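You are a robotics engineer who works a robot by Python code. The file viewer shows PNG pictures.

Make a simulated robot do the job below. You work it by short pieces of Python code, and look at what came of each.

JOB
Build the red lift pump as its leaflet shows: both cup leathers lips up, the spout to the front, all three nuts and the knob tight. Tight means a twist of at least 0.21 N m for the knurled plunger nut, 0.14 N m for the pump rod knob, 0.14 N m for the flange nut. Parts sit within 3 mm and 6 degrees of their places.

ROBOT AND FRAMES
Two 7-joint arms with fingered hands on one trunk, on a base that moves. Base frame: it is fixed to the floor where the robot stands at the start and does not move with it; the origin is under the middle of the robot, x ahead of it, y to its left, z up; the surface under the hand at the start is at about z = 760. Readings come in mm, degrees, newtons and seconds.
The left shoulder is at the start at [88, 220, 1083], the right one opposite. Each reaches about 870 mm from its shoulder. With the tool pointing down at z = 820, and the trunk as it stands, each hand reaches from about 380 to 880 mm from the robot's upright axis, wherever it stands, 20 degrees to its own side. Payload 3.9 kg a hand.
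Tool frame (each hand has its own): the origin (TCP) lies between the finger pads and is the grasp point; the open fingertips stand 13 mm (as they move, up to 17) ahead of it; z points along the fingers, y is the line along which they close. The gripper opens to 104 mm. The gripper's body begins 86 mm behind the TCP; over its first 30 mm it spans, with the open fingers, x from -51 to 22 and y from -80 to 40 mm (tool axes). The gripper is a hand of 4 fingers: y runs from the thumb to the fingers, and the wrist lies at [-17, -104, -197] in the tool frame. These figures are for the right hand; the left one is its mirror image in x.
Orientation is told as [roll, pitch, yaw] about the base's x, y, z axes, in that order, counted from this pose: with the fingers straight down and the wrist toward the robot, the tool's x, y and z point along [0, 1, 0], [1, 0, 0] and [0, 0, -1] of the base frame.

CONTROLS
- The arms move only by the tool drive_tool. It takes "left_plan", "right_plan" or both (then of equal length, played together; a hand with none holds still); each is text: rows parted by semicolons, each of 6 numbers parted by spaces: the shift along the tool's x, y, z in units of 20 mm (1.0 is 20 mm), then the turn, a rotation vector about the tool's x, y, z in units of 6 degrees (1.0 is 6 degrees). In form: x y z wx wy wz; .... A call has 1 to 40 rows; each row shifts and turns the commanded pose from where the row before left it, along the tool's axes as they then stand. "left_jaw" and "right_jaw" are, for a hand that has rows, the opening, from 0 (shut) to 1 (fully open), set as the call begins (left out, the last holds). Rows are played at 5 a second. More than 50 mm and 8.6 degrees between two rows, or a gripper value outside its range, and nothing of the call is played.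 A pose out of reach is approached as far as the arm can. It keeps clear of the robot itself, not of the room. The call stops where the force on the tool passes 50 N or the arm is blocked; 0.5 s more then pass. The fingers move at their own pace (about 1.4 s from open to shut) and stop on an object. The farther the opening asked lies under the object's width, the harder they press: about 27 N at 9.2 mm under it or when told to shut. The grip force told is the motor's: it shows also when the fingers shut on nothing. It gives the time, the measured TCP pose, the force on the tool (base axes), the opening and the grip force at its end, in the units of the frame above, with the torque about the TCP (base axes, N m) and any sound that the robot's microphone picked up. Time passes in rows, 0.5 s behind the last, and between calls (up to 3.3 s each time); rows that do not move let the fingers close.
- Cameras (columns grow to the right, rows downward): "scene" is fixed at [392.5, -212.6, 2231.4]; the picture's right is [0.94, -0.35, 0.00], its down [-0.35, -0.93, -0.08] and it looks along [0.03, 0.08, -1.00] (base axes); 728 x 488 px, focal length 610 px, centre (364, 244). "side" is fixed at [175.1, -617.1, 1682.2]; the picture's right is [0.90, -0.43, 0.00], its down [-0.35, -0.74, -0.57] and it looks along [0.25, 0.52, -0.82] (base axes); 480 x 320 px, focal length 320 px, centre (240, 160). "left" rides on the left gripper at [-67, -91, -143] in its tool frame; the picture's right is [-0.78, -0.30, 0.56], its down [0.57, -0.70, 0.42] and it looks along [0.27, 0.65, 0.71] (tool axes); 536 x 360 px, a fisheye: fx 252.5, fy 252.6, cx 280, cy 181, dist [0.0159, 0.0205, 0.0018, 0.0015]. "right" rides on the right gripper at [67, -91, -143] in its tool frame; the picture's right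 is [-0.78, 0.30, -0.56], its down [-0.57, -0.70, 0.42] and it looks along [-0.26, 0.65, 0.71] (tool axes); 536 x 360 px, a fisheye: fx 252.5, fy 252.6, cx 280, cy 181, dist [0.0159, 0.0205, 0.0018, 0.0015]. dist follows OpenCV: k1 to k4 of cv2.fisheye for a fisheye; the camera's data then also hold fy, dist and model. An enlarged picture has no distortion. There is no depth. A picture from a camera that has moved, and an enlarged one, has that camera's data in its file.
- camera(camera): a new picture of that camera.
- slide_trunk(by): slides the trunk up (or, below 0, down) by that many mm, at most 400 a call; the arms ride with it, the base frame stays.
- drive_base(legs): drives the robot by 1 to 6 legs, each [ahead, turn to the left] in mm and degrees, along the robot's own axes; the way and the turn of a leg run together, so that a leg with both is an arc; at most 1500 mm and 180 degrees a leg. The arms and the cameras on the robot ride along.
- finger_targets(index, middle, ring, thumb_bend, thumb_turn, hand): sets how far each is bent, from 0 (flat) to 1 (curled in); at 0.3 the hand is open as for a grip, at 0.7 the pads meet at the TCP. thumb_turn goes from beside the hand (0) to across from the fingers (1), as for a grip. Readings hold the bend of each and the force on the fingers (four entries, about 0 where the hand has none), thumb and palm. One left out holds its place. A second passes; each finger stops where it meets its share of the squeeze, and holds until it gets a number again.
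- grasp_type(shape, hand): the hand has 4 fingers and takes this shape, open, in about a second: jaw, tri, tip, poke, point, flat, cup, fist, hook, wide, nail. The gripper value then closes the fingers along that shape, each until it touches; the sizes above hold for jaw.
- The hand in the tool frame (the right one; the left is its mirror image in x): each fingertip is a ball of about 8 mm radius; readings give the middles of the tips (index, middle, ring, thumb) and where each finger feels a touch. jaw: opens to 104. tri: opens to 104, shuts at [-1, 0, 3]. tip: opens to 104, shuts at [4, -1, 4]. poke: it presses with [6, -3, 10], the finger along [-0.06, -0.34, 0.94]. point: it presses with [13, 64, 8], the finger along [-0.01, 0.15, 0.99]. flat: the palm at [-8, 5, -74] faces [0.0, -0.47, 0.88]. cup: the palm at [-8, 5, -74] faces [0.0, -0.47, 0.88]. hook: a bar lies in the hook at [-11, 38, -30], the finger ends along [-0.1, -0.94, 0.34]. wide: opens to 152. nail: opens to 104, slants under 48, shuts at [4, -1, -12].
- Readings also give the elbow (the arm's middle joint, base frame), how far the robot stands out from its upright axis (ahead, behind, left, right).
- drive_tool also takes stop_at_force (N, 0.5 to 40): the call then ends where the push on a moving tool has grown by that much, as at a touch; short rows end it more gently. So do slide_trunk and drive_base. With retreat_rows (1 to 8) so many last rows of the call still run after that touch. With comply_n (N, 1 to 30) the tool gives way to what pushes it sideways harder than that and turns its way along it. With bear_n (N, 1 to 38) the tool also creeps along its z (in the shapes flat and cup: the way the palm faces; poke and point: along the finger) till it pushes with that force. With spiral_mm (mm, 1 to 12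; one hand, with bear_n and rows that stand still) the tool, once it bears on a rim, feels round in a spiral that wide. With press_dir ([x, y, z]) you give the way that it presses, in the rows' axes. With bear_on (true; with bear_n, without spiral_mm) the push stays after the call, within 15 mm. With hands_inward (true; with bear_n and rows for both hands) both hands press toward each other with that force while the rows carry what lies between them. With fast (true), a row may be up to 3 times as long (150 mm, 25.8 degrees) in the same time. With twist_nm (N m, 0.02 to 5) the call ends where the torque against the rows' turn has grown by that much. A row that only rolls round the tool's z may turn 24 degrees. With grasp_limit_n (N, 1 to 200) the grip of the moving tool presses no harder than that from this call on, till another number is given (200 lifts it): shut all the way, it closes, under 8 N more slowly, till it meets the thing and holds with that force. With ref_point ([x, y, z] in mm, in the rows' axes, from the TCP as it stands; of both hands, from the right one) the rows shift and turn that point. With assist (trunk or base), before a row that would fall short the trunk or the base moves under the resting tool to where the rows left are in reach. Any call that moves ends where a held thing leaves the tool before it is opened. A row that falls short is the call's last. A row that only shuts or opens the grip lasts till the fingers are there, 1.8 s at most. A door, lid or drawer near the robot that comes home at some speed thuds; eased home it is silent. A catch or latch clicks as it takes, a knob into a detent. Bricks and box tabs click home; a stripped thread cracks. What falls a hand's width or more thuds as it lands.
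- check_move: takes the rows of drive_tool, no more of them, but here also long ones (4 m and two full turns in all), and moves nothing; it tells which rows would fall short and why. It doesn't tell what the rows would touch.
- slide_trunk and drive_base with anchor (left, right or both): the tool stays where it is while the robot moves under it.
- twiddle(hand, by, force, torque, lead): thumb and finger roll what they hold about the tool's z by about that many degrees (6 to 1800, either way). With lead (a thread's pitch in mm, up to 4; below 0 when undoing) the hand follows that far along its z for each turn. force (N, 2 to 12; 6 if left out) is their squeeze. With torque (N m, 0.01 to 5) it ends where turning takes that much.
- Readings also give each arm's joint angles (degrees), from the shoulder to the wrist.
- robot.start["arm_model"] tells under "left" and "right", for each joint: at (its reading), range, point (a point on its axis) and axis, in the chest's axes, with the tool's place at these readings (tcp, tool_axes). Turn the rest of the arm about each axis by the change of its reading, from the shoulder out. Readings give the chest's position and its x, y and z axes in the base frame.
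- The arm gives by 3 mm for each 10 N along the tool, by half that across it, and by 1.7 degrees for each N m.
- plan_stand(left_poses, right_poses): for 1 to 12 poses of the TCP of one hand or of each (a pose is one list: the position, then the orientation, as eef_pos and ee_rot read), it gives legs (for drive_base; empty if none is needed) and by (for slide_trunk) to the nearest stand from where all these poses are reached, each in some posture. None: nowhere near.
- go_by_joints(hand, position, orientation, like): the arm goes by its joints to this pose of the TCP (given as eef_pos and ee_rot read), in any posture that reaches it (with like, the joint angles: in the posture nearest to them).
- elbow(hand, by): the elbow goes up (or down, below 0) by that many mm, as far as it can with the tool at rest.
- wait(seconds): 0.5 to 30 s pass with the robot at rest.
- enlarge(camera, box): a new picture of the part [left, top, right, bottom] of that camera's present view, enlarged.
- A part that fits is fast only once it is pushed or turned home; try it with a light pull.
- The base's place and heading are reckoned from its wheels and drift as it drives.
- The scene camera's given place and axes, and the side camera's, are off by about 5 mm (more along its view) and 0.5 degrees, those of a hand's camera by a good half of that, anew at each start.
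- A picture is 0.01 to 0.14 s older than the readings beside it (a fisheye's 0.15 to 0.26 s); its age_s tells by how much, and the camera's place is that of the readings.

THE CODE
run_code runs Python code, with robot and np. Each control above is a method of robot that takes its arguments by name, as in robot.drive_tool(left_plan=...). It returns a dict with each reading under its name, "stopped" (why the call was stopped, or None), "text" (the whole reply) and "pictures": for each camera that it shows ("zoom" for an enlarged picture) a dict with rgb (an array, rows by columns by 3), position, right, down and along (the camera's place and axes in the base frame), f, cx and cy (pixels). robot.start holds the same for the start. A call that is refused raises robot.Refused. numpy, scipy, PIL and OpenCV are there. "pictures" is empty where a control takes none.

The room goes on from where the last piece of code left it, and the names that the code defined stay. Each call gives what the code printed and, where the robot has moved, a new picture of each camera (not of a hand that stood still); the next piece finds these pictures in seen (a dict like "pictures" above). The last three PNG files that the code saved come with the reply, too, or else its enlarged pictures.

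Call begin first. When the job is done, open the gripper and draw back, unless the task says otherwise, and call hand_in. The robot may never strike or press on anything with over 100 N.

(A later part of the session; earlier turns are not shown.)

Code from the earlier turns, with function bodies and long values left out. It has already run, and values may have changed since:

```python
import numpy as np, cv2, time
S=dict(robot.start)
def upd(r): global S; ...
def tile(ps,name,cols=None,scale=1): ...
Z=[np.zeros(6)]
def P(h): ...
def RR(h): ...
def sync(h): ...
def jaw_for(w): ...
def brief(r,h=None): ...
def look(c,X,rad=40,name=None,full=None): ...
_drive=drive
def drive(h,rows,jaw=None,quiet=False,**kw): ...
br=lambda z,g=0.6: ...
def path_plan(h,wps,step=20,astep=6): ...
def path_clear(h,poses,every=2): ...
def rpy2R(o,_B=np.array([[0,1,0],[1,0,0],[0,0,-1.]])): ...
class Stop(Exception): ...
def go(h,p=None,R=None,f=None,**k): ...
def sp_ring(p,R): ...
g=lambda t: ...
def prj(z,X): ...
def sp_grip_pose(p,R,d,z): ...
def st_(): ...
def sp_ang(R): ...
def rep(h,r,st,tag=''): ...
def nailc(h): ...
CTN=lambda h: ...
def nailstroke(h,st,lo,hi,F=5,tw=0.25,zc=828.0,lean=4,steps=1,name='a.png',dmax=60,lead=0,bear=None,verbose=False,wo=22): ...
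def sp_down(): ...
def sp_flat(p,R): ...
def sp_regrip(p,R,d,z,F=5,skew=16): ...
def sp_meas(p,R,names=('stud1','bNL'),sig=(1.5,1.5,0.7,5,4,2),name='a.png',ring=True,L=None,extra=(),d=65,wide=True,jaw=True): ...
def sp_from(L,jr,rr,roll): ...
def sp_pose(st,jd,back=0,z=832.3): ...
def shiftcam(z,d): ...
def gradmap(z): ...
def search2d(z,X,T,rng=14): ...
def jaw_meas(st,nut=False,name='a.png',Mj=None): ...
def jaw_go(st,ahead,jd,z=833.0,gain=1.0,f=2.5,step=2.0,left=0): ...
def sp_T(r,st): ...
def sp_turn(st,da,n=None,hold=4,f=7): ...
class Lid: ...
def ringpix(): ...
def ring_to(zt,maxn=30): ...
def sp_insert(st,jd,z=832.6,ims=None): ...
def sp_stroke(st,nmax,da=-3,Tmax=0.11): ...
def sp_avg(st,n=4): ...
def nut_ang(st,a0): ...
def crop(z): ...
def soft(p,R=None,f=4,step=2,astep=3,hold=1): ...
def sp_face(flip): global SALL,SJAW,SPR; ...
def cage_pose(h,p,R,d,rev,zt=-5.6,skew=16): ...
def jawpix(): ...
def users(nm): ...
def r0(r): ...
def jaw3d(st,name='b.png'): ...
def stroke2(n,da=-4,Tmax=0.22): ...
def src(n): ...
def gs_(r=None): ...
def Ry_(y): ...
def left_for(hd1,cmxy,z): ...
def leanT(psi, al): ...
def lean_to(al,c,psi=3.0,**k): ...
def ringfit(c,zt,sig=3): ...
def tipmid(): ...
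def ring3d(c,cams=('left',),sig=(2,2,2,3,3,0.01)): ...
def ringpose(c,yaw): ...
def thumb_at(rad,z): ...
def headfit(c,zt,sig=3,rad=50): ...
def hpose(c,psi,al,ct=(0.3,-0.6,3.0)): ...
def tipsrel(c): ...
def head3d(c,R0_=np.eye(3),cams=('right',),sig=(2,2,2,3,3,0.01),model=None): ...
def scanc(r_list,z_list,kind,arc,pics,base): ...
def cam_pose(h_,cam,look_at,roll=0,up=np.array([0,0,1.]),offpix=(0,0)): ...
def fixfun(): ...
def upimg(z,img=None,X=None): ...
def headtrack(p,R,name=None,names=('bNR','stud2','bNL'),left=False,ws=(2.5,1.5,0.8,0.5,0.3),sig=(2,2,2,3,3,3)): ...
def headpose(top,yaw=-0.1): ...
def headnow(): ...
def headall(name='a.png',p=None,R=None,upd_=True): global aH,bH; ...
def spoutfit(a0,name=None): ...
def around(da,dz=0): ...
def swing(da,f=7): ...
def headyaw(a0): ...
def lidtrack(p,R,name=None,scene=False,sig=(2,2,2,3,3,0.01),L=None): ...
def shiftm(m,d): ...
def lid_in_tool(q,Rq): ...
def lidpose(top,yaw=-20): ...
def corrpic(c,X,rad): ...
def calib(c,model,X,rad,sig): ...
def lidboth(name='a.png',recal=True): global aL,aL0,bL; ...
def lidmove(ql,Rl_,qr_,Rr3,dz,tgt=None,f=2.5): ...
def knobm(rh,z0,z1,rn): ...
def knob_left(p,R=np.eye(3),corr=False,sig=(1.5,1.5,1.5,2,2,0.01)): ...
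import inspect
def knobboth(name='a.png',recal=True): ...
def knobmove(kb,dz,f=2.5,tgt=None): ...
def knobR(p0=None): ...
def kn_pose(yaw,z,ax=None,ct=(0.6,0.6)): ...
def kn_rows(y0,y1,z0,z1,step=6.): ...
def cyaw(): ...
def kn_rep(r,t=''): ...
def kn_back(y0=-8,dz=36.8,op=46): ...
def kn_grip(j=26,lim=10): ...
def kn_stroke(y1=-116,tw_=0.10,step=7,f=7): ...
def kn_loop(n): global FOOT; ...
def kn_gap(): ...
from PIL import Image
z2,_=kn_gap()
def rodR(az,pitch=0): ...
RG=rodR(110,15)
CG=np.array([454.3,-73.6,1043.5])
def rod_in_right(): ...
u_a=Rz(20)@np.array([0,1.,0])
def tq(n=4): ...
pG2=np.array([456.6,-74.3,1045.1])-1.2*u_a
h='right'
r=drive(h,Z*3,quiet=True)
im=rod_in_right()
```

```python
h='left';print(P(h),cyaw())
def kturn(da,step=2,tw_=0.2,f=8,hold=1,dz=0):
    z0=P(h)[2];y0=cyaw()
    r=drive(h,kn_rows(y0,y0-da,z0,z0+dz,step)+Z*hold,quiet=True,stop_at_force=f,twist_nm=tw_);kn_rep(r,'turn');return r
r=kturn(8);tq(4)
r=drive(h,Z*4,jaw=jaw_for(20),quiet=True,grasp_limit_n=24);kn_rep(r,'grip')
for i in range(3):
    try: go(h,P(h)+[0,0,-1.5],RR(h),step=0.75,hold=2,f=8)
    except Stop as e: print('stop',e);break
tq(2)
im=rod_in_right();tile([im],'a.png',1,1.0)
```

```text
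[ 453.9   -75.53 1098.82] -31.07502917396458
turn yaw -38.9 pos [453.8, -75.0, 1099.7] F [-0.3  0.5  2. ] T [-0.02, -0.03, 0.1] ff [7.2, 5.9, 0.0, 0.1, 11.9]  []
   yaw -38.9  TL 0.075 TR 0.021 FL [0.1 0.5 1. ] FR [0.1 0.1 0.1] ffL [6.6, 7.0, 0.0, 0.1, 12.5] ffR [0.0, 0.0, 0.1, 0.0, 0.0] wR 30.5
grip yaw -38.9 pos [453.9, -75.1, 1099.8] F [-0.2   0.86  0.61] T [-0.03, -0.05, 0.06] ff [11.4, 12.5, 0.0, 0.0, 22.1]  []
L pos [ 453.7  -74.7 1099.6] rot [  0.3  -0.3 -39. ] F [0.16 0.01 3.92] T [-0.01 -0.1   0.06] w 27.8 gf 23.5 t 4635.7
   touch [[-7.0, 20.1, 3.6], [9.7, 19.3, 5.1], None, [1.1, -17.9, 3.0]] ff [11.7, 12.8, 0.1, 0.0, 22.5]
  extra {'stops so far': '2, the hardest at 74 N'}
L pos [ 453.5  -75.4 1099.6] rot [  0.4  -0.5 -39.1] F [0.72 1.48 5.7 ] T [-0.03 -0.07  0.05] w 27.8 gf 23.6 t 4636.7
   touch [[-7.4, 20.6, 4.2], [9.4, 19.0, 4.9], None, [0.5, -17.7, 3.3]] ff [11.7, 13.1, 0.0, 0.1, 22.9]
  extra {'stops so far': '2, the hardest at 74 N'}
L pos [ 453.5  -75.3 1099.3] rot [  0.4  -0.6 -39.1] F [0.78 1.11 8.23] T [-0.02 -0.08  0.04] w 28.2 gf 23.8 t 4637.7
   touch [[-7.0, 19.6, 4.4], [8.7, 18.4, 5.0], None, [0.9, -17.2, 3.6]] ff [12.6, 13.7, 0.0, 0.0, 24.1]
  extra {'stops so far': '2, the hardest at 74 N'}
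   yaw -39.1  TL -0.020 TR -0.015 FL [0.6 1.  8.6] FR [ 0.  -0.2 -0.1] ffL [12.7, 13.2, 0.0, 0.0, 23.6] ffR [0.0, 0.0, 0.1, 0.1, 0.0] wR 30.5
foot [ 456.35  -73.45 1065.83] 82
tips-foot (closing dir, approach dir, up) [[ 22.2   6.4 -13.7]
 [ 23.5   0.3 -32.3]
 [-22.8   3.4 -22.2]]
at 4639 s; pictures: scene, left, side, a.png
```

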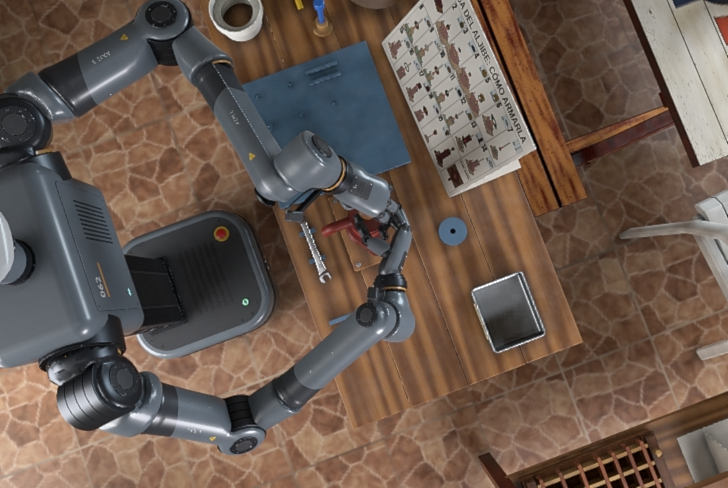

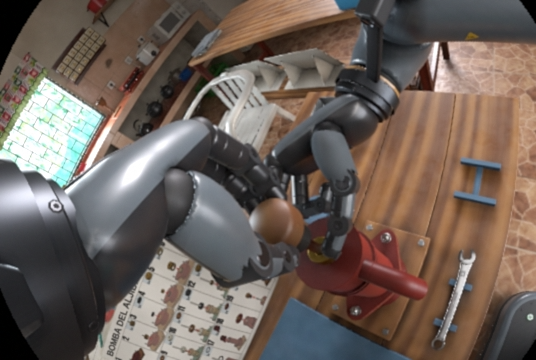

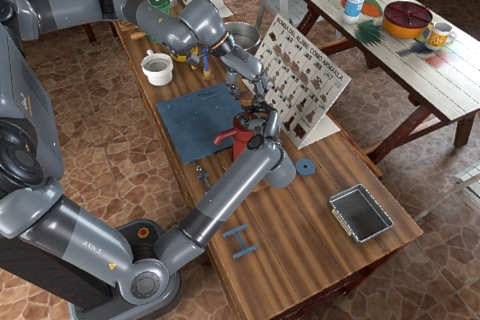

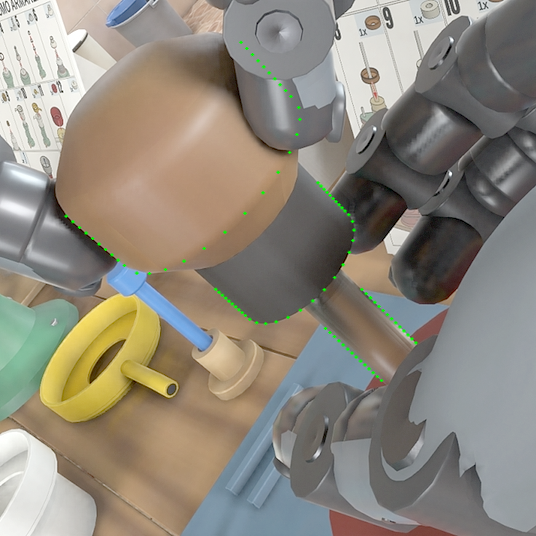

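```python
h='left'
for i in range(2):
    r=kturn(6);tq(4)
    if r['stopped']: break
im=rod_in_right();tile([im],'a.png',1,1.0)
```

```text
turn yaw -44.7 pos [453.7, -74.9, 1099.3] F [1.1 1.6 8. ] T [-0.04, -0.1, 0.11] ff [12.7, 13.7, 0.0, 0.1, 24.6]  []
   yaw -44.7  TL 0.150 TR -0.008 FL [0.9 1.4 8.2] FR [-0.  -0.2  0.2] ffL [12.0, 14.3, 0.1, 0.0, 24.4] ffR [0.1, 0.0, 0.1, 0.0, 0.0] wR 30.5
turn yaw -50.6 pos [453.5, -74.9, 1099.4] F [1.1 1.7 7.7] T [-0.07, -0.08, 0.17] ff [11.2, 14.5, 0.0, 0.0, 24.1]  []
   yaw -50.7  TL 0.104 TR -0.013 FL [0.5 1.5 6.8] FR [ 0.  -0.2  0. ] ffL [11.9, 13.4, 0.1, 0.0, 23.4] ffR [0.0, 0.1, 0.1, 0.1, 0.0] wR 30.5
foot [ 456.24  -73.14 1065.72] 81
tips-foot (closing dir, approach dir, up) [[ 22.3   6.  -13.8]
 [ 23.6  -0.  -32.3]
 [-22.7   3.  -22.1]]
at 4646 s; pictures: scene, left, side, a.png
```

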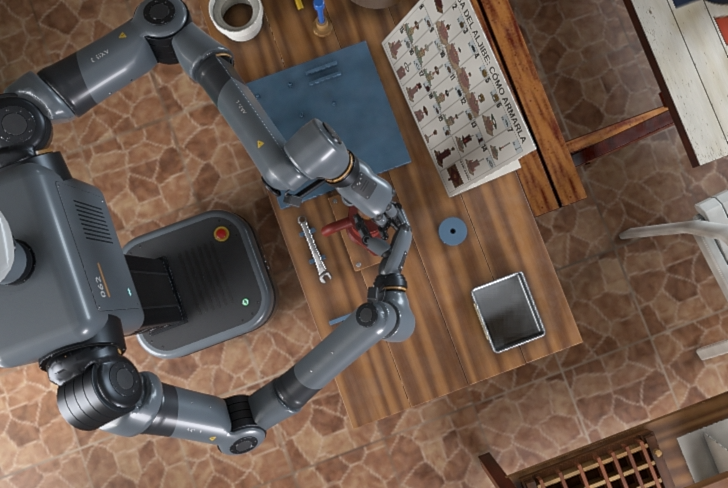

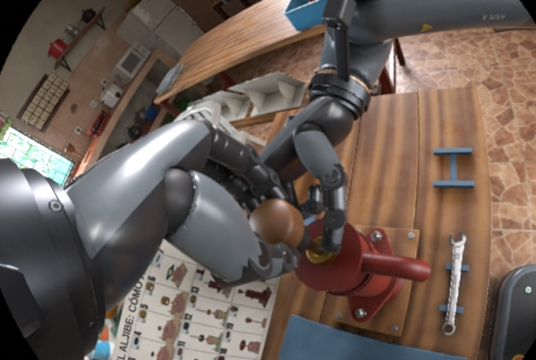

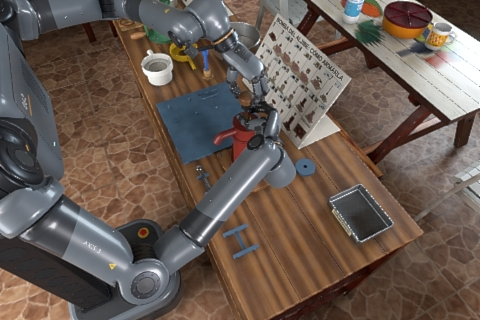

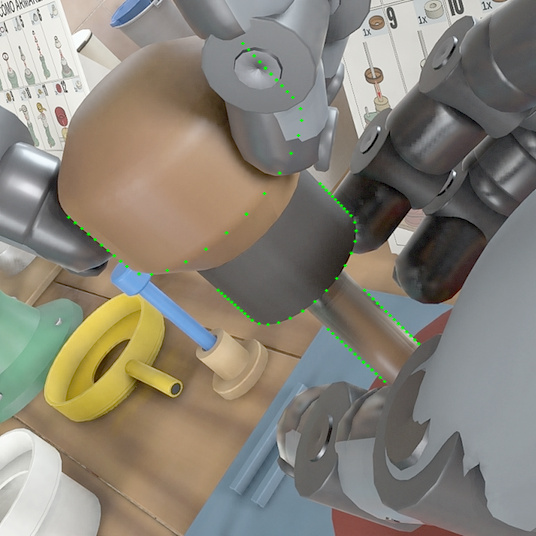

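```python
h='left'
r=drive(h,Z*3,jaw=jaw_for(16),quiet=True,grasp_limit_n=27);kn_rep(r,'grip')
for i in range(7):
    zc=P(h)[2]
    r=drive(h,[[0,0,0.04,0,0,0]]*2+Z*2,quiet=True,stop_at_force=8);kn_rep(r,'press')
    if r['stopped'] or r['left_mean force'][2]>17 or r['left_eef_pos'][2]<1095: break
tq(2)
if not r['stopped'] and r['left_mean force'][2]>13:
    r=kturn(6,tw_=0.28);tq(5)
im=rod_in_right();tile([im],'a.png',1,1.0)
```

```text
grip yaw -50.9 pos [453.5, -75.1, 1099.3] F [0.54 1.3  6.86] T [-0.04, -0.07, 0.02] ff [14.0, 15.2, 0.0, 0.0, 27.1]  []
press yaw -50.9 pos [452.6, -74.4, 1097.7] F [0.3  1.05 9.96] T [-0.04, -0.07, 0.0] ff [14.3, 15.6, 0.1, 0.0, 27.8]  []
press yaw -50.8 pos [452.5, -74.8, 1097.6] F [ 0.32  1.74 13.19] T [0.01, -0.04, 0.03] ff [14.3, 15.8, 0.0, 0.0, 28.6]  []
press yaw -50.8 pos [452.6, -74.5, 1097.4] F [ 1.02  1.81 14.15] T [0.0, -0.03, -0.01] ff [14.6, 16.1, 0.1, 0.0, 28.6]  []
press yaw -51.0 pos [452.4, -74.5, 1097.2] F [ 0.84  1.48 17.13] T [0.04, 0.0, -0.01] ff [14.7, 16.3, 0.0, 0.1, 29.2]  []
   yaw -51.0  TL -0.014 TR -0.005 FL [ 0.8  2.1 17.2] FR [ 0.  -0.1  0.1] ffL [14.8, 16.4, 0.0, 0.1, 29.1] ffR [0.1, 0.0, 0.1, 0.0, 0.1] wR 30.5
turn yaw -56.5 pos [452.9, -74.7, 1097.2] F [-0.3  2.4 16.1] T [0.02, 0.01, 0.2] ff [14.4, 16.1, 0.0, 0.0, 30.6]  []
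   yaw -56.5  TL 0.199 TR 0.000 FL [-0.1  2.4 15.7] FR [ 0.1 -0.1  0. ] ffL [13.6, 17.0, 0.0, 0.1, 30.6] ffR [0.1, 0.0, 0.0, 0.0, 0.0] wR 30.5
foot [ 456.02  -74.01 1064.82] 81
tips-foot (closing dir, approach dir, up) [[ 21.3   5.7 -10.9]
 [ 22.6  -0.4 -29.4]
 [-23.7   2.7 -19.2]]
at 4657 s; pictures: scene, left, side, a.png
```

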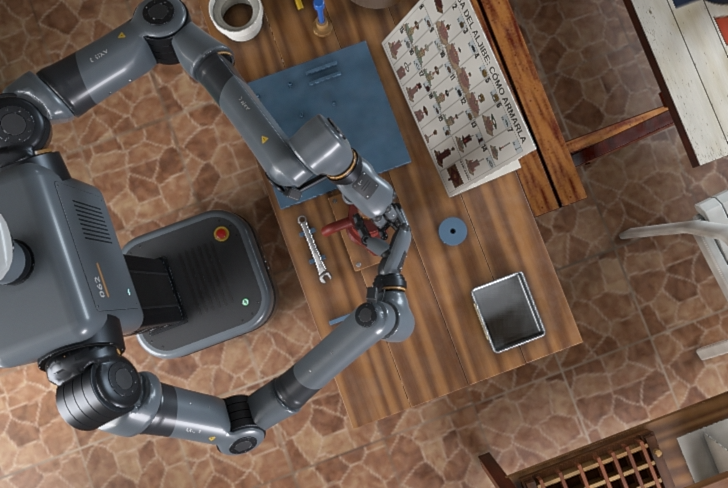

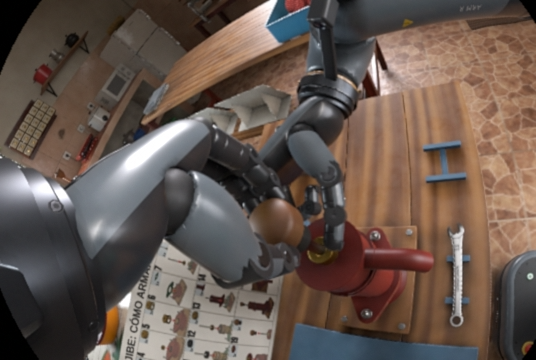

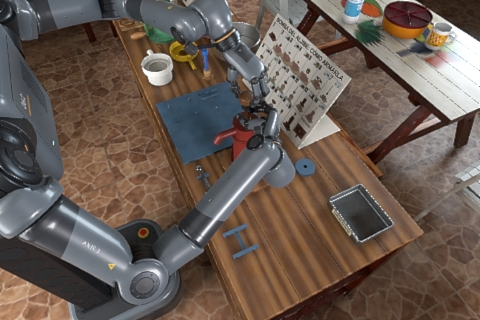

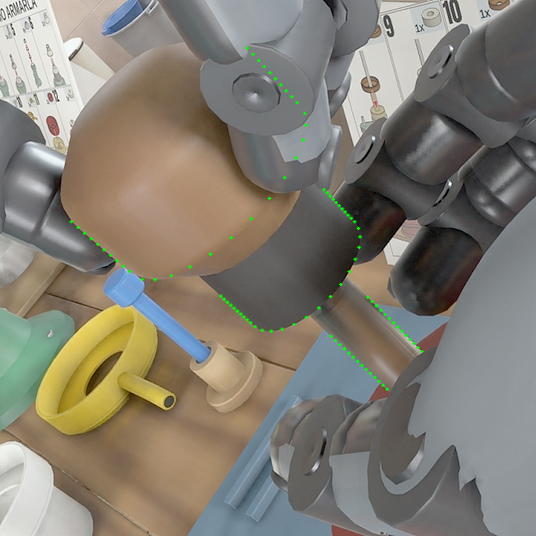

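```python
h='left'
for i in range(4):
    r=drive(h,[[0,0,0.04,0,0,0]]*2+Z*2,quiet=True,stop_at_force=8);kn_rep(r,'press')
    if r['stopped'] or r['left_mean force'][2]>21 or r['left_eef_pos'][2]<1093.5: break
tq(2)
if not r['stopped'] and r['left_mean force'][2]>15:
    for i in range(4):
        r=kturn(4,tw_=0.32);TL,TR=tq(5)
        if r['stopped'] or TL>0.26: break
im=rod_in_right();tile([im],'a.png',1,1.0)
```

```text
press yaw -56.5 pos [454.5, -74.3, 1097.9] F [-0.34  3.01 19.  ] T [0.04, 0.01, 0.12] ff [13.9, 16.2, 0.1, 0.0, 30.9]  []
press yaw -56.8 pos [454.9, -74.2, 1097.7] F [-0.24  2.71 20.71] T [0.08, 0.01, 0.11] ff [14.2, 16.2, 0.0, 0.0, 31.1]  []
press yaw -56.8 pos [454.5, -74.1, 1097.6] F [ 0.17  2.58 23.41] T [0.03, 0.02, 0.08] ff [14.7, 16.7, 0.0, 0.0, 31.2]  []
   yaw -56.8  TL 0.105 TR 0.015 FL [ 0.4  2.5 23.3] FR [-0.1  0.2  0. ] ffL [14.6, 16.8, 0.1, 0.1, 31.2] ffR [0.0, 0.0, 0.0, 0.1, 0.1] wR 30.5
turn yaw -60.7 pos [454.0, -74.5, 1097.6] F [ 1.7  2.8 21.7] T [0.03, 0.01, 0.19] ff [14.8, 17.4, 0.0, 0.0, 31.5]  []
   yaw -60.8  TL 0.177 TR -0.006 FL [ 1.   2.7 22.2] FR [-0.2  0.1  0.1] ffL [14.8, 17.4, 0.0, 0.1, 31.1] ffR [0.0, 0.0, 0.0, 0.1, 0.0] wR 30.5
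turn yaw -64.4 pos [454.2, -74.3, 1097.5] F [ 2.8  2.4 21.4] T [0.05, -0.01, 0.2] ff [15.1, 17.5, 0.1, 0.0, 31.5]  []
   yaw -64.5  TL 0.190 TR -0.010 FL [ 1.2  2.4 21.9] FR [-0.1  0.1  0.1] ffL [15.1, 17.3, 0.1, 0.0, 31.3] ffR [0.0, 0.0, 0.1, 0.1, 0.0] wR 30.5
turn yaw -68.2 pos [454.3, -74.4, 1097.5] F [ 1.6  2.4 21.6] T [0.02, 0.01, 0.26] ff [15.3, 17.2, 0.0, 0.0, 31.7]  []
   yaw -68.3  TL 0.206 TR -0.006 FL [ 1.8  3.  22.3] FR [0.1 0.1 0.2] ffL [15.0, 17.0, 0.1, 0.0, 31.6] ffR [0.1, 0.0, 0.1, 0.0, 0.1] wR 30.5
turn yaw -72.7 pos [454.3, -74.6, 1097.4] F [ 2.3  3.2 22.2] T [0.02, 0.05, 0.21] ff [15.3, 17.1, 0.0, 0.0, 32.2]  []
   yaw -72.9  TL 0.210 TR -0.004 FL [ 1.5  3.1 22.2] FR [ 0.   0.  -0.1] ffL [15.3, 17.1, 0.1, 0.0, 32.0] ffR [0.0, 0.0, 0.1, 0.0, 0.0] wR 30.5
foot [ 454.63  -74.96 1064.81] 83
tips-foot (closing dir, approach dir, up) [[ 23.5   7.2 -12.4]
 [ 24.8   1.1 -30.9]
 [-21.5   4.1 -20.7]]
at 4675 s; pictures: scene, left, side, a.png
```

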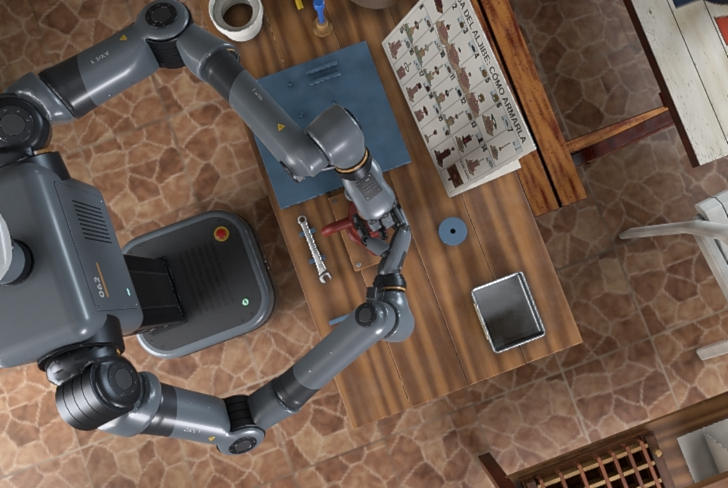

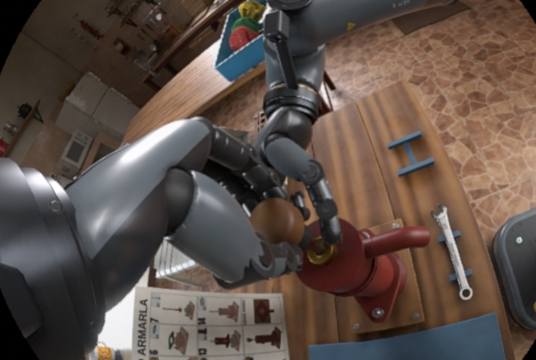

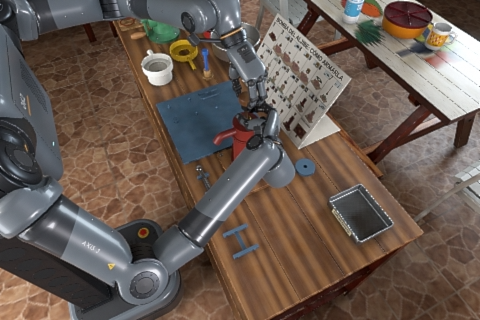

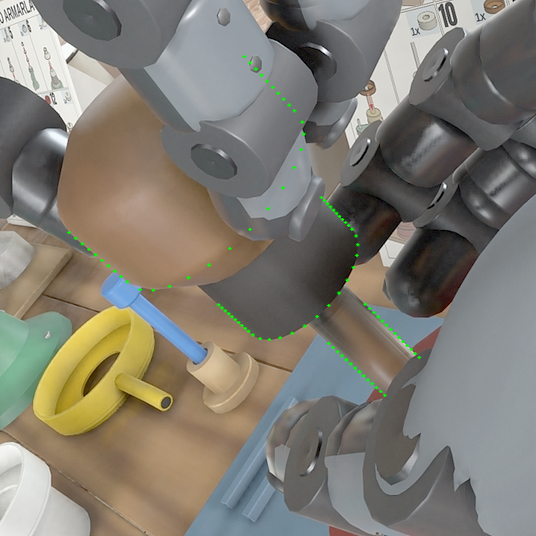

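```python
h='left'
for i in range(5):
    r=kturn(8,tw_=0.2);TL,TR=tq(5)
    if r['stopped'] or TL>0.27: break
im=rod_in_right();tile([im],'a.png',1,1.0)
```

```text
turn yaw -80.5 pos [453.8, -76.7, 1097.8] F [ 2.   2.6 22.7] T [0.02, 0.03, 0.27] ff [15.9, 17.4, 0.0, 0.0, 31.6]  []
   yaw -80.7  TL 0.208 TR 0.008 FL [ 2.4  2.9 22.6] FR [ 0.1 -0.1 -0.1] ffL [15.6, 17.2, 0.0, 0.0, 32.0] ffR [0.1, 0.0, 0.0, 0.0, 0.1] wR 30.5
turn yaw -88.4 pos [454.3, -75.9, 1098.7] F [ 4.1  3.  21.4] T [-0.04, 0.04, 0.31] ff [16.1, 18.5, 0.0, 0.1, 31.1]  []
   yaw -88.5  TL 0.265 TR -0.006 FL [ 3.3  2.  20.8] FR [ 0.  -0.1  0. ] ffL [16.0, 18.1, 0.0, 0.0, 31.1] ffR [0.0, 0.1, 0.1, 0.0, 0.0] wR 30.5
turn yaw -96.2 pos [453.6, -76.0, 1096.7] F [ 4.3  1.8 21.4] T [0.0, 0.02, 0.34] ff [15.9, 19.5, 0.0, 0.1, 31.5]  []
   yaw -96.4  TL 0.257 TR 0.012 FL [ 3.9  2.1 22.4] FR [ 0.1 -0.2 -0. ] ffL [15.7, 18.8, 0.0, 0.0, 31.6] ffR [0.1, 0.0, 0.0, 0.0, 0.1] wR 30.5
turn yaw -104.3 pos [453.8, -75.9, 1096.4] F [ 3.8  1.8 23.7] T [-0.06, 0.1, 0.32] ff [16.2, 19.7, 0.1, 0.1, 31.8]  []
   yaw -104.6  TL 0.257 TR -0.008 FL [ 3.6  1.4 23.5] FR [ 0.1 -0.1  0. ] ffL [16.2, 19.1, 0.0, 0.0, 32.0] ffR [0.0, 0.1, 0.0, 0.1, 0.0] wR 30.5
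turn yaw -112.7 pos [453.9, -74.2, 1096.2] F [ 2.7  0.9 22.3] T [-0.03, 0.08, 0.23] ff [16.6, 19.4, 0.0, 0.0, 31.5]  []
   yaw -112.8  TL 0.230 TR 0.004 FL [ 3.2 -0.1 22.7] FR [ 0.   0.  -0.2] ffL [16.4, 19.5, 0.0, 0.1, 31.5] ffR [0.0, 0.0, 0.0, 0.1, 0.1] wR 30.5
foot [ 452.3   -73.21 1064.63] 64
tips-foot (closing dir, approach dir, up) [[ 24.6   4.8 -11.7]
 [ 25.9  -1.2 -30.2]
 [-20.4   1.8 -20.1]]
at 4696 s; pictures: scene, left, side, a.png
```

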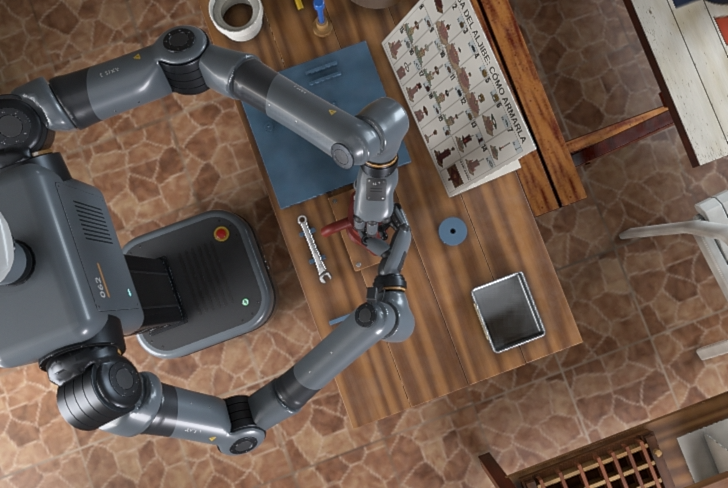

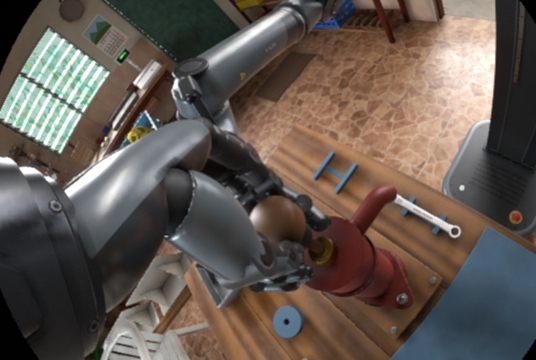

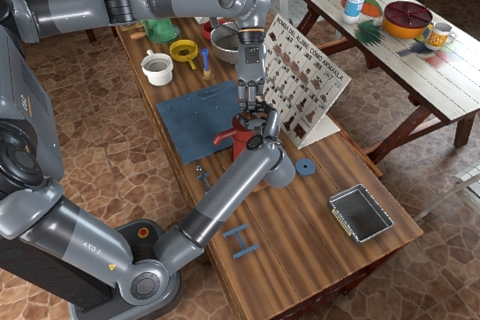

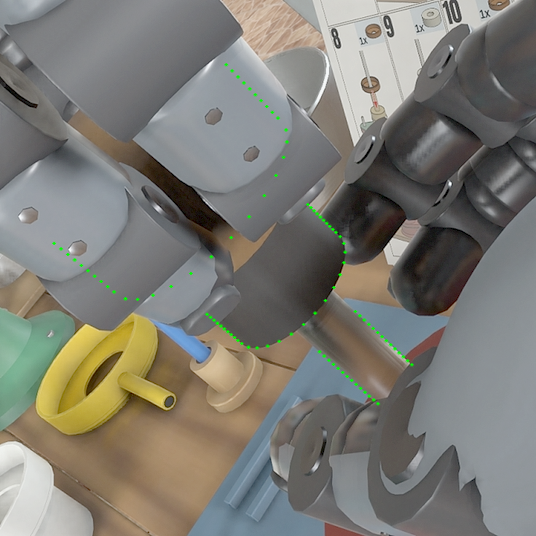

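```python
h='left';print(P(h),S['left_eef_pos'])
for i in range(12):
    r=drive(h,[[0,0,-0.04,0,0,0]]*2+Z*2,quiet=True);kn_rep(r,'ease')
    if r['stopped'] or r['left_mean force'][2]<3.0: break
r=drive(h,Z*4,jaw=jaw_for(48),quiet=True,grasp_limit_n=200);kn_rep(r,'open')
print(P(h))
im=rod_in_right();tile([im],'a.png',1,1.0)
```

```text
[ 454.16  -74.21 1096.86] [453.8, -74.3, 1096.2]
ease yaw -112.9 pos [453.8, -74.3, 1096.4] F [ 2.64  0.12 19.33] T [-0.04, 0.06, 0.19] ff [16.3, 19.2, 0.0, 0.0, 30.7]  []
ease yaw -112.9 pos [453.7, -74.5, 1096.4] F [ 2.75  0.36 17.77] T [-0.03, 0.05, 0.15] ff [16.0, 18.8, 0.1, 0.0, 30.6]  []
ease yaw -113.0 pos [453.8, -74.4, 1096.5] F [ 2.29 -0.25 16.17] T [0.01, 0.02, 0.12] ff [16.1, 18.6, 0.1, 0.0, 30.0]  []
ease yaw -113.0 pos [453.7, -74.1, 1096.7] F [ 1.6   0.1  12.66] T [-0.04, 0.06, 0.17] ff [15.7, 18.3, 0.1, 0.0, 29.2]  []
ease yaw -113.0 pos [454.1, -75.0, 1096.2] F [ 2.4  -0.37  9.2 ] T [-0.07, 0.01, 0.13] ff [15.0, 18.2, 0.1, 0.1, 28.6]  []
ease yaw -113.0 pos [454.3, -75.0, 1096.3] F [ 1.55 -0.1   7.73] T [-0.07, 0.04, 0.12] ff [14.9, 17.6, 0.1, 0.0, 27.9]  []
ease yaw -113.0 pos [454.6, -75.0, 1096.6] F [1.15 0.11 6.  ] T [-0.01, 0.01, 0.06] ff [14.6, 16.5, 0.0, 0.0, 27.1]  []
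ease yaw -113.2 pos [453.3, -74.1, 1097.2] F [ 1.09 -0.21  2.55] T [0.01, 0.03, 0.1] ff [14.3, 16.1, 0.0, 0.0, 26.3]  []
open yaw -113.2 pos [453.2, -75.5, 1096.0] F [ 0.47 -0.25  0.85] T [0.02, 0.01, -0.03] ff [0.1, 0.0, 0.0, 0.1, 0.0]  []
[ 453.81  -74.96 1097.78]
foot [ 453.28  -75.83 1066.03] 47
tips-foot (closing dir, approach dir, up) [[ 27.7   5.5 -15. ]
 [ 29.   -0.5 -33.6]
 [-17.3   2.5 -23.5]]
at 4706 s; pictures: scene, left, side, a.png
```

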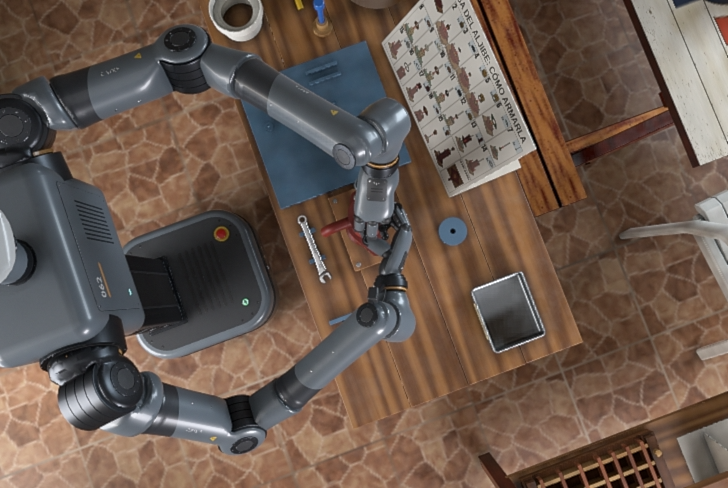

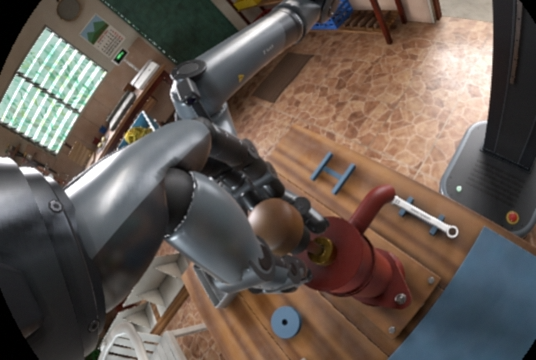

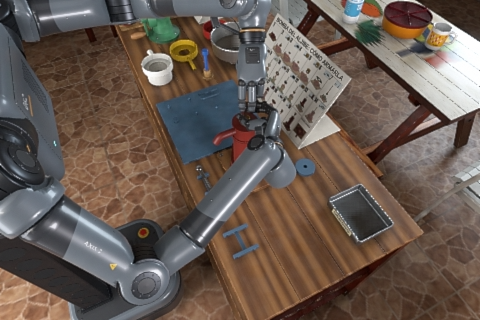

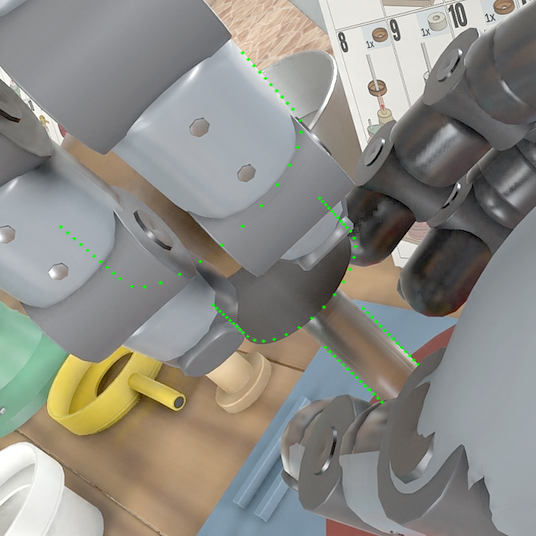

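```python
h='right'
try:
    go(h,P(h)-30*u_a+[0,0,2],RR(h),step=4,hold=1,f=3)
    go(h,P(h)-30*u_a+[0,0,10],RR(h),step=6,hold=1,f=3)
    go(h,np.array([520.6,-177.4,1041.9]),rpy2R([55.8,-45.7,28.5]),step=8,astep=4,hold=3,f=5)
except Stop as e: print('STOP',e)
z3,_=kn_gap()
tile([br(z2,0.8)['rgb'],br(z3,0.8)['rgb'],br(look('right',np.array([440,-74,1000.]),95),0.7)['rgb']],'a.png',2,1.0)
```

```text
R pos [ 468.5 -103.1 1046.3] rot [74.7 -0.2 19.5] F [-0.3 -0.3 -0.4] T [ 0.02 -0.03  0.  ] w 30.5 gf 0.1 t 4708.1
  extra {'stops so far': '2, the hardest at 74 N'}
R pos [ 478.2 -132.  1057. ] rot [74.7 -0.2 19.5] F [-0.4 -0.3  0.1] T [0.   0.01 0.01] w 30.5 gf 0.1 t 4709.8
  extra {'stops so far': '2, the hardest at 74 N'}
R pos [ 520.2 -177.9 1041.9] rot [ 55.5 -45.6  28.9] F [ 0.17 -0.03  0.13] T [ 0.01 -0.01  0.01] w 30.5 gf 0.0 t 4713.1
  extra {'stops so far': '2, the hardest at 74 N'}
at 4714 s; pictures: scene, right, side, a.png
```

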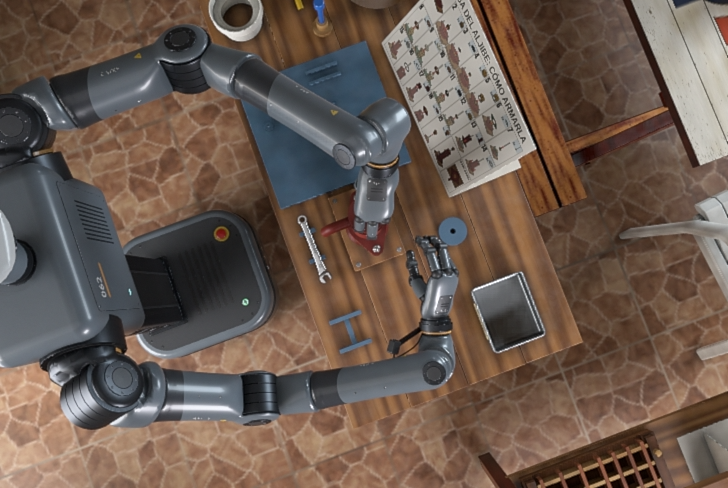

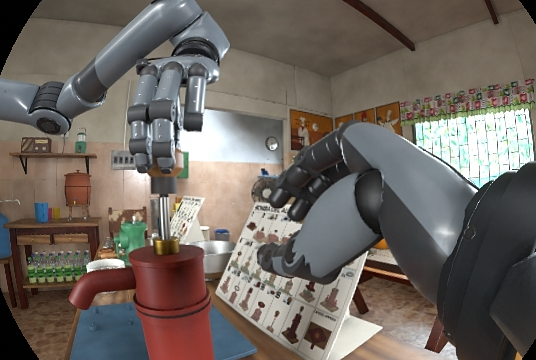

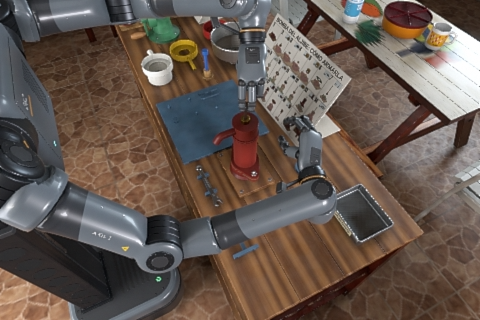

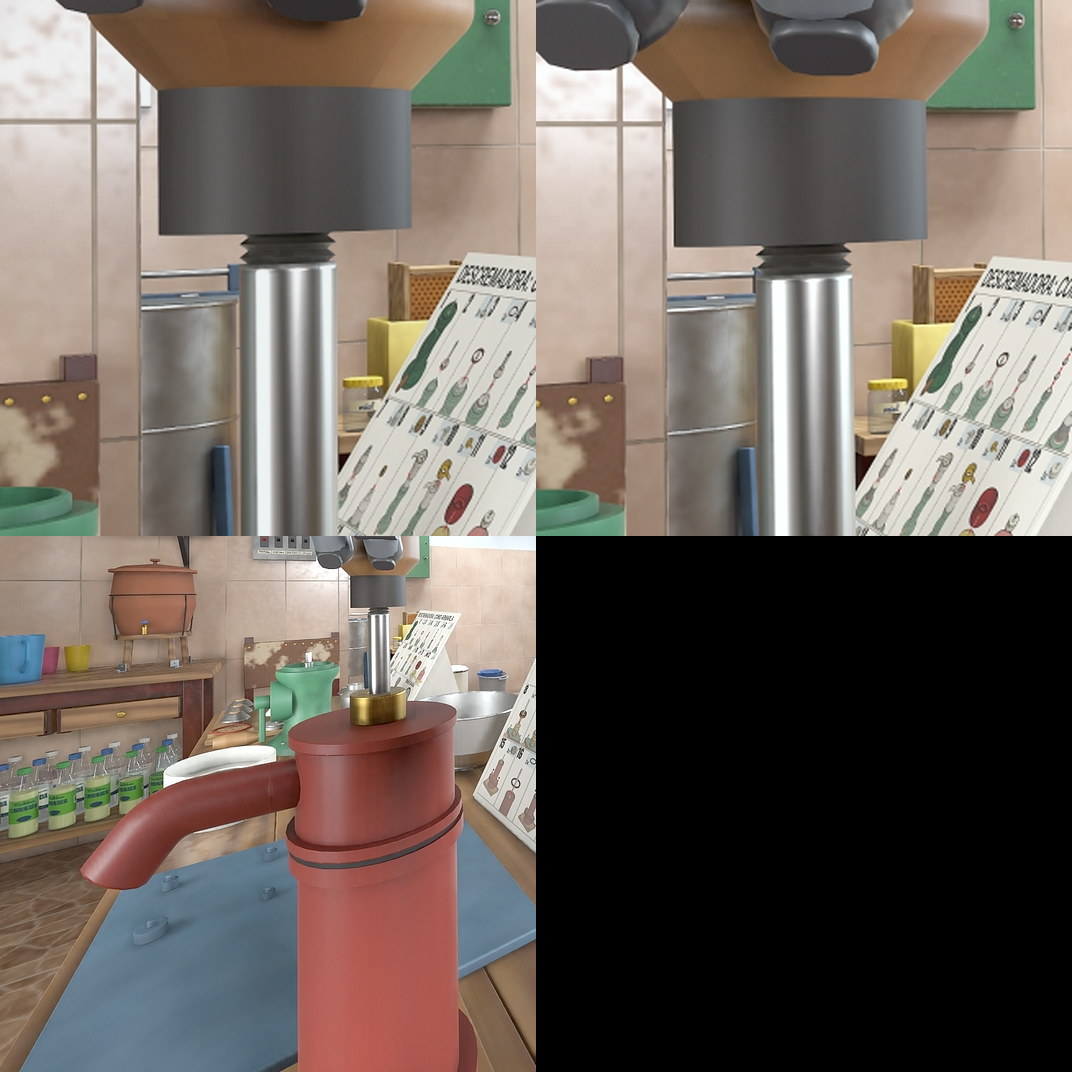

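```python
h='left'
r=drive(h,Z*3,jaw=jaw_for(60),quiet=True,grasp_limit_n=200);sync(h)
try:
    go(h,P(h)+[0,0,45],RR(h),step=5,hold=1,f=3)
    rows,poses=path_plan(h,[((460,-20,1165),rpy2R([0,0,-70])),((470,120,1150),rpy2R([0,0,-20]))],15,6);path_clear(h,poses,5)
    r=drive(h,rows+Z*2,quiet=True,stop_at_force=6);brief(r,h)
except Stop as e: print('STOP',e)
# sub-pixel gap
def gap_px(z):
    g=z['rgb'].astype(float).mean(2);row=g[330];
    # rod columns
    return g
from scipy import ndimage as ndi
for z,c0,c1,cn in ((z2,262,316,(175,225)),(z3,241,296,(155,205))):
    g=z['rgb'].astype(float).mean(2)
    pr=g[:,c0:c1].mean(1);d=np.diff(pr);k=250+np.argmax(d[250:290]);ks=np.arange(k-2,k+3);sh=(ks*d[ks]).sum()/d[ks].sum()
    out=[]
    for a,b in (cn,(c1+32,c1+80)):
        pr=g[:,a:b].mean(1);d=np.diff(pr);k=215+np.argmax(d[215:255]);ks=np.arange(k-2,k+3);out.append((ks*d[ks]).sum()/d[ks].sum())
    print('gap px',sh-np.mean(out),sh,out)
Image.fromarray(br(look('right',np.array([440,-74,1030.]),110),0.7)['rgb']).save('a.png')
```

```text
L pos [ 453.6  -75.7 1140.8] rot [  -0.5    0.1 -113.2] F [-0.3 -0.5  0.9] T [-0.01  0.01  0.01] w 60.9 gf 0.1 t 4717.1
  extra {'stops so far': '2, the hardest at 74 N'}
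0 [ 79.  28. -47.  75. 104. -86. -47.] 0.0 [(117, 'palm', 'rod'), (156, 'neck', 'rod')]
5 [ 74.  40. -48.  93.  94. -75. -16.] 0.0 [(134, 'palm', 'rod'), (185, 'neck', 'rod')]
10 [ 69.  52. -48. 107.  81. -70.  12.] 0.0 [(156, 'palm', 'rod'), (213, 'neck', 'rod')]
15 [ 64.  62. -48. 116.  68. -72.  37.] 0.0 [(197, 'palm', 'rod'), (244, 'neck', 'rod')]
17 [ 62.  65. -48. 118.  64. -75.  46.] 0.0 [(218, 'palm', 'rod'), (255, 'cam', 'rod')]
L pos [ 469.7  120.6 1151.4] rot [  0.3  -0.1 -20.1] F [ 0.18 -0.3  -0.06] T [-0.04 -0.03 -0.02] w 60.9 gf 0.1 t 4725.8
  extra {'stops so far': '2, the hardest at 74 N'}
gap px 31.378617370735014 263.33284982110047 [np.float64(234.35688020127736), np.float64(229.5515846994535)]
gap px 34.24153484118446 277.5253387295443 [np.float64(245.93398458831385), np.float64(240.63362318840578)]
at 4726 s; pictures: scene, left, side, a.png
```

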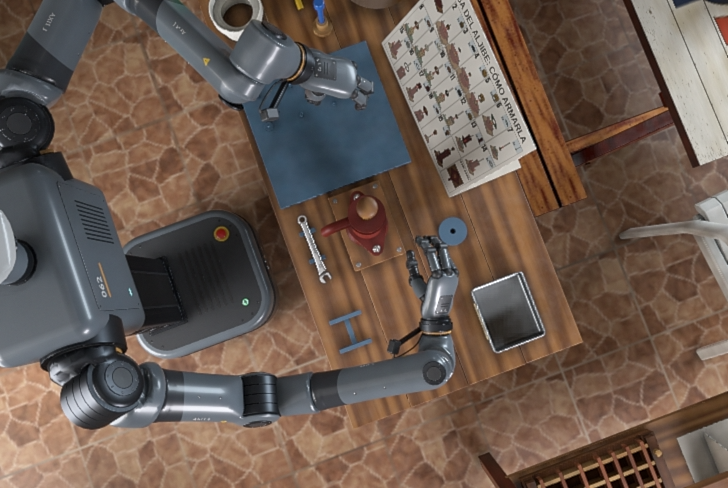

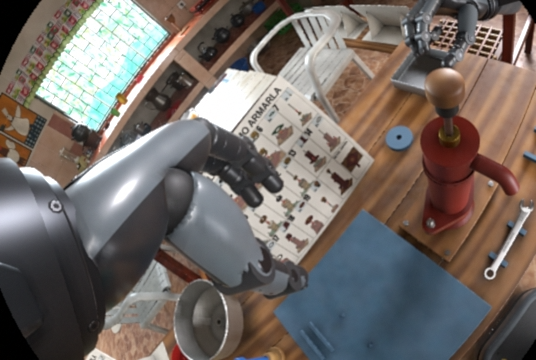

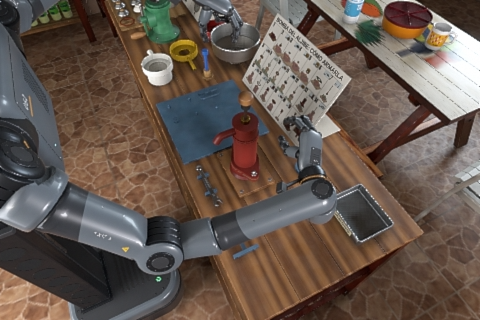

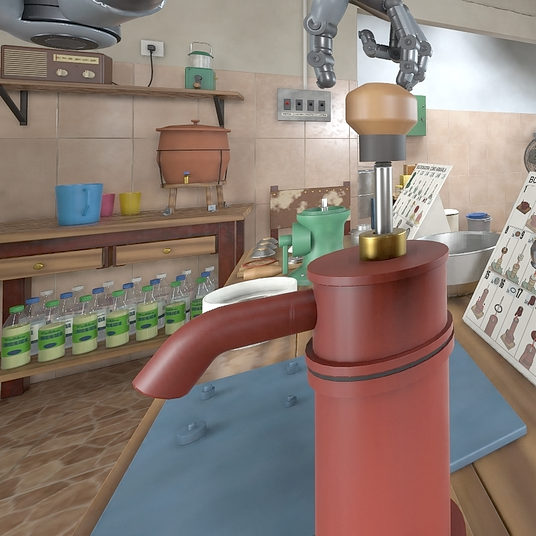

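```python
A=Image.fromarray(br(z2,0.8)['rgb']).crop((215,205,365,295)).resize((600,360),Image.BICUBIC)
B=Image.fromarray(br(z3,0.8)['rgb']).crop((194,216,344,306)).resize((600,360),Image.BICUBIC)
C=Image.new('RGB',(1200,360));C.paste(A,(0,0));C.paste(B,(600,0));C.save('gap.png')
print(headyaw(0.8))
ims=[]
for X,rad in (((668,-10,800),75),((690,60,840),120)):
    ims.append(br(look('left',np.array(X,float),rad),0.9)['rgb'])
ims.append(br(look('side',np.array([690,150,850.]),230),0.9)['rgb'])
ims.append(br(look('scene',np.array([440,-74,1000.]),110),0.9)['rgb'])
tile(ims,'a.png',2,1.1)
```

```text
head [(41, np.float64(1.45)), (30, np.float64(1.61)), (28, np.float64(-1.56))] [ 456.09  -73.54 1001.2 ]
(np.float64(1.45), array([ 456.09,  -73.54, 1001.2 ]), array([[[124, 144, 159],
        [125, 144, 159],
        [123, 143, 158],
        ...,
        [154, 129, 110],
        [154, 128, 110],
        [154, 128, 111]],

       [[120, 142, 158],
        [123, 143, 158],
        [121, 142, 158],
        ...,
        [154, 129, 108],
        [154, 129, 110],
        [153, 127, 108]],

       [[123, 144, 159],
        [123, 143, 159],
        [120, 142, 158],
        ...,
        [154, 129, 108],
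        [154, 129, 108],
        [153, 128, 107]],

       ...,

       [[149, 126, 103],
        [147, 126, 103],
        [145, 121,  99],
        ...,
        [186, 159, 132],
        [186, 158, 131],
        [186, 158, 131]],

       [[149, 126, 104],
        [147, 125, 102],
        [145, 123, 100],
        ...,
        [186, 159, 132],
        [188, 160, 133],
        [186, 159, 131]],

       [[149, 126, 103],
        [148, 125, 103],
        [145, 123, 100],
        ...,
        [186, 159, 132],
        [187, 159, 132],
        [188, 160, 132]]], shape=(488, 728, 3), dtype=uint8))
at 4726 s; pictures: gap.png, a.png
```

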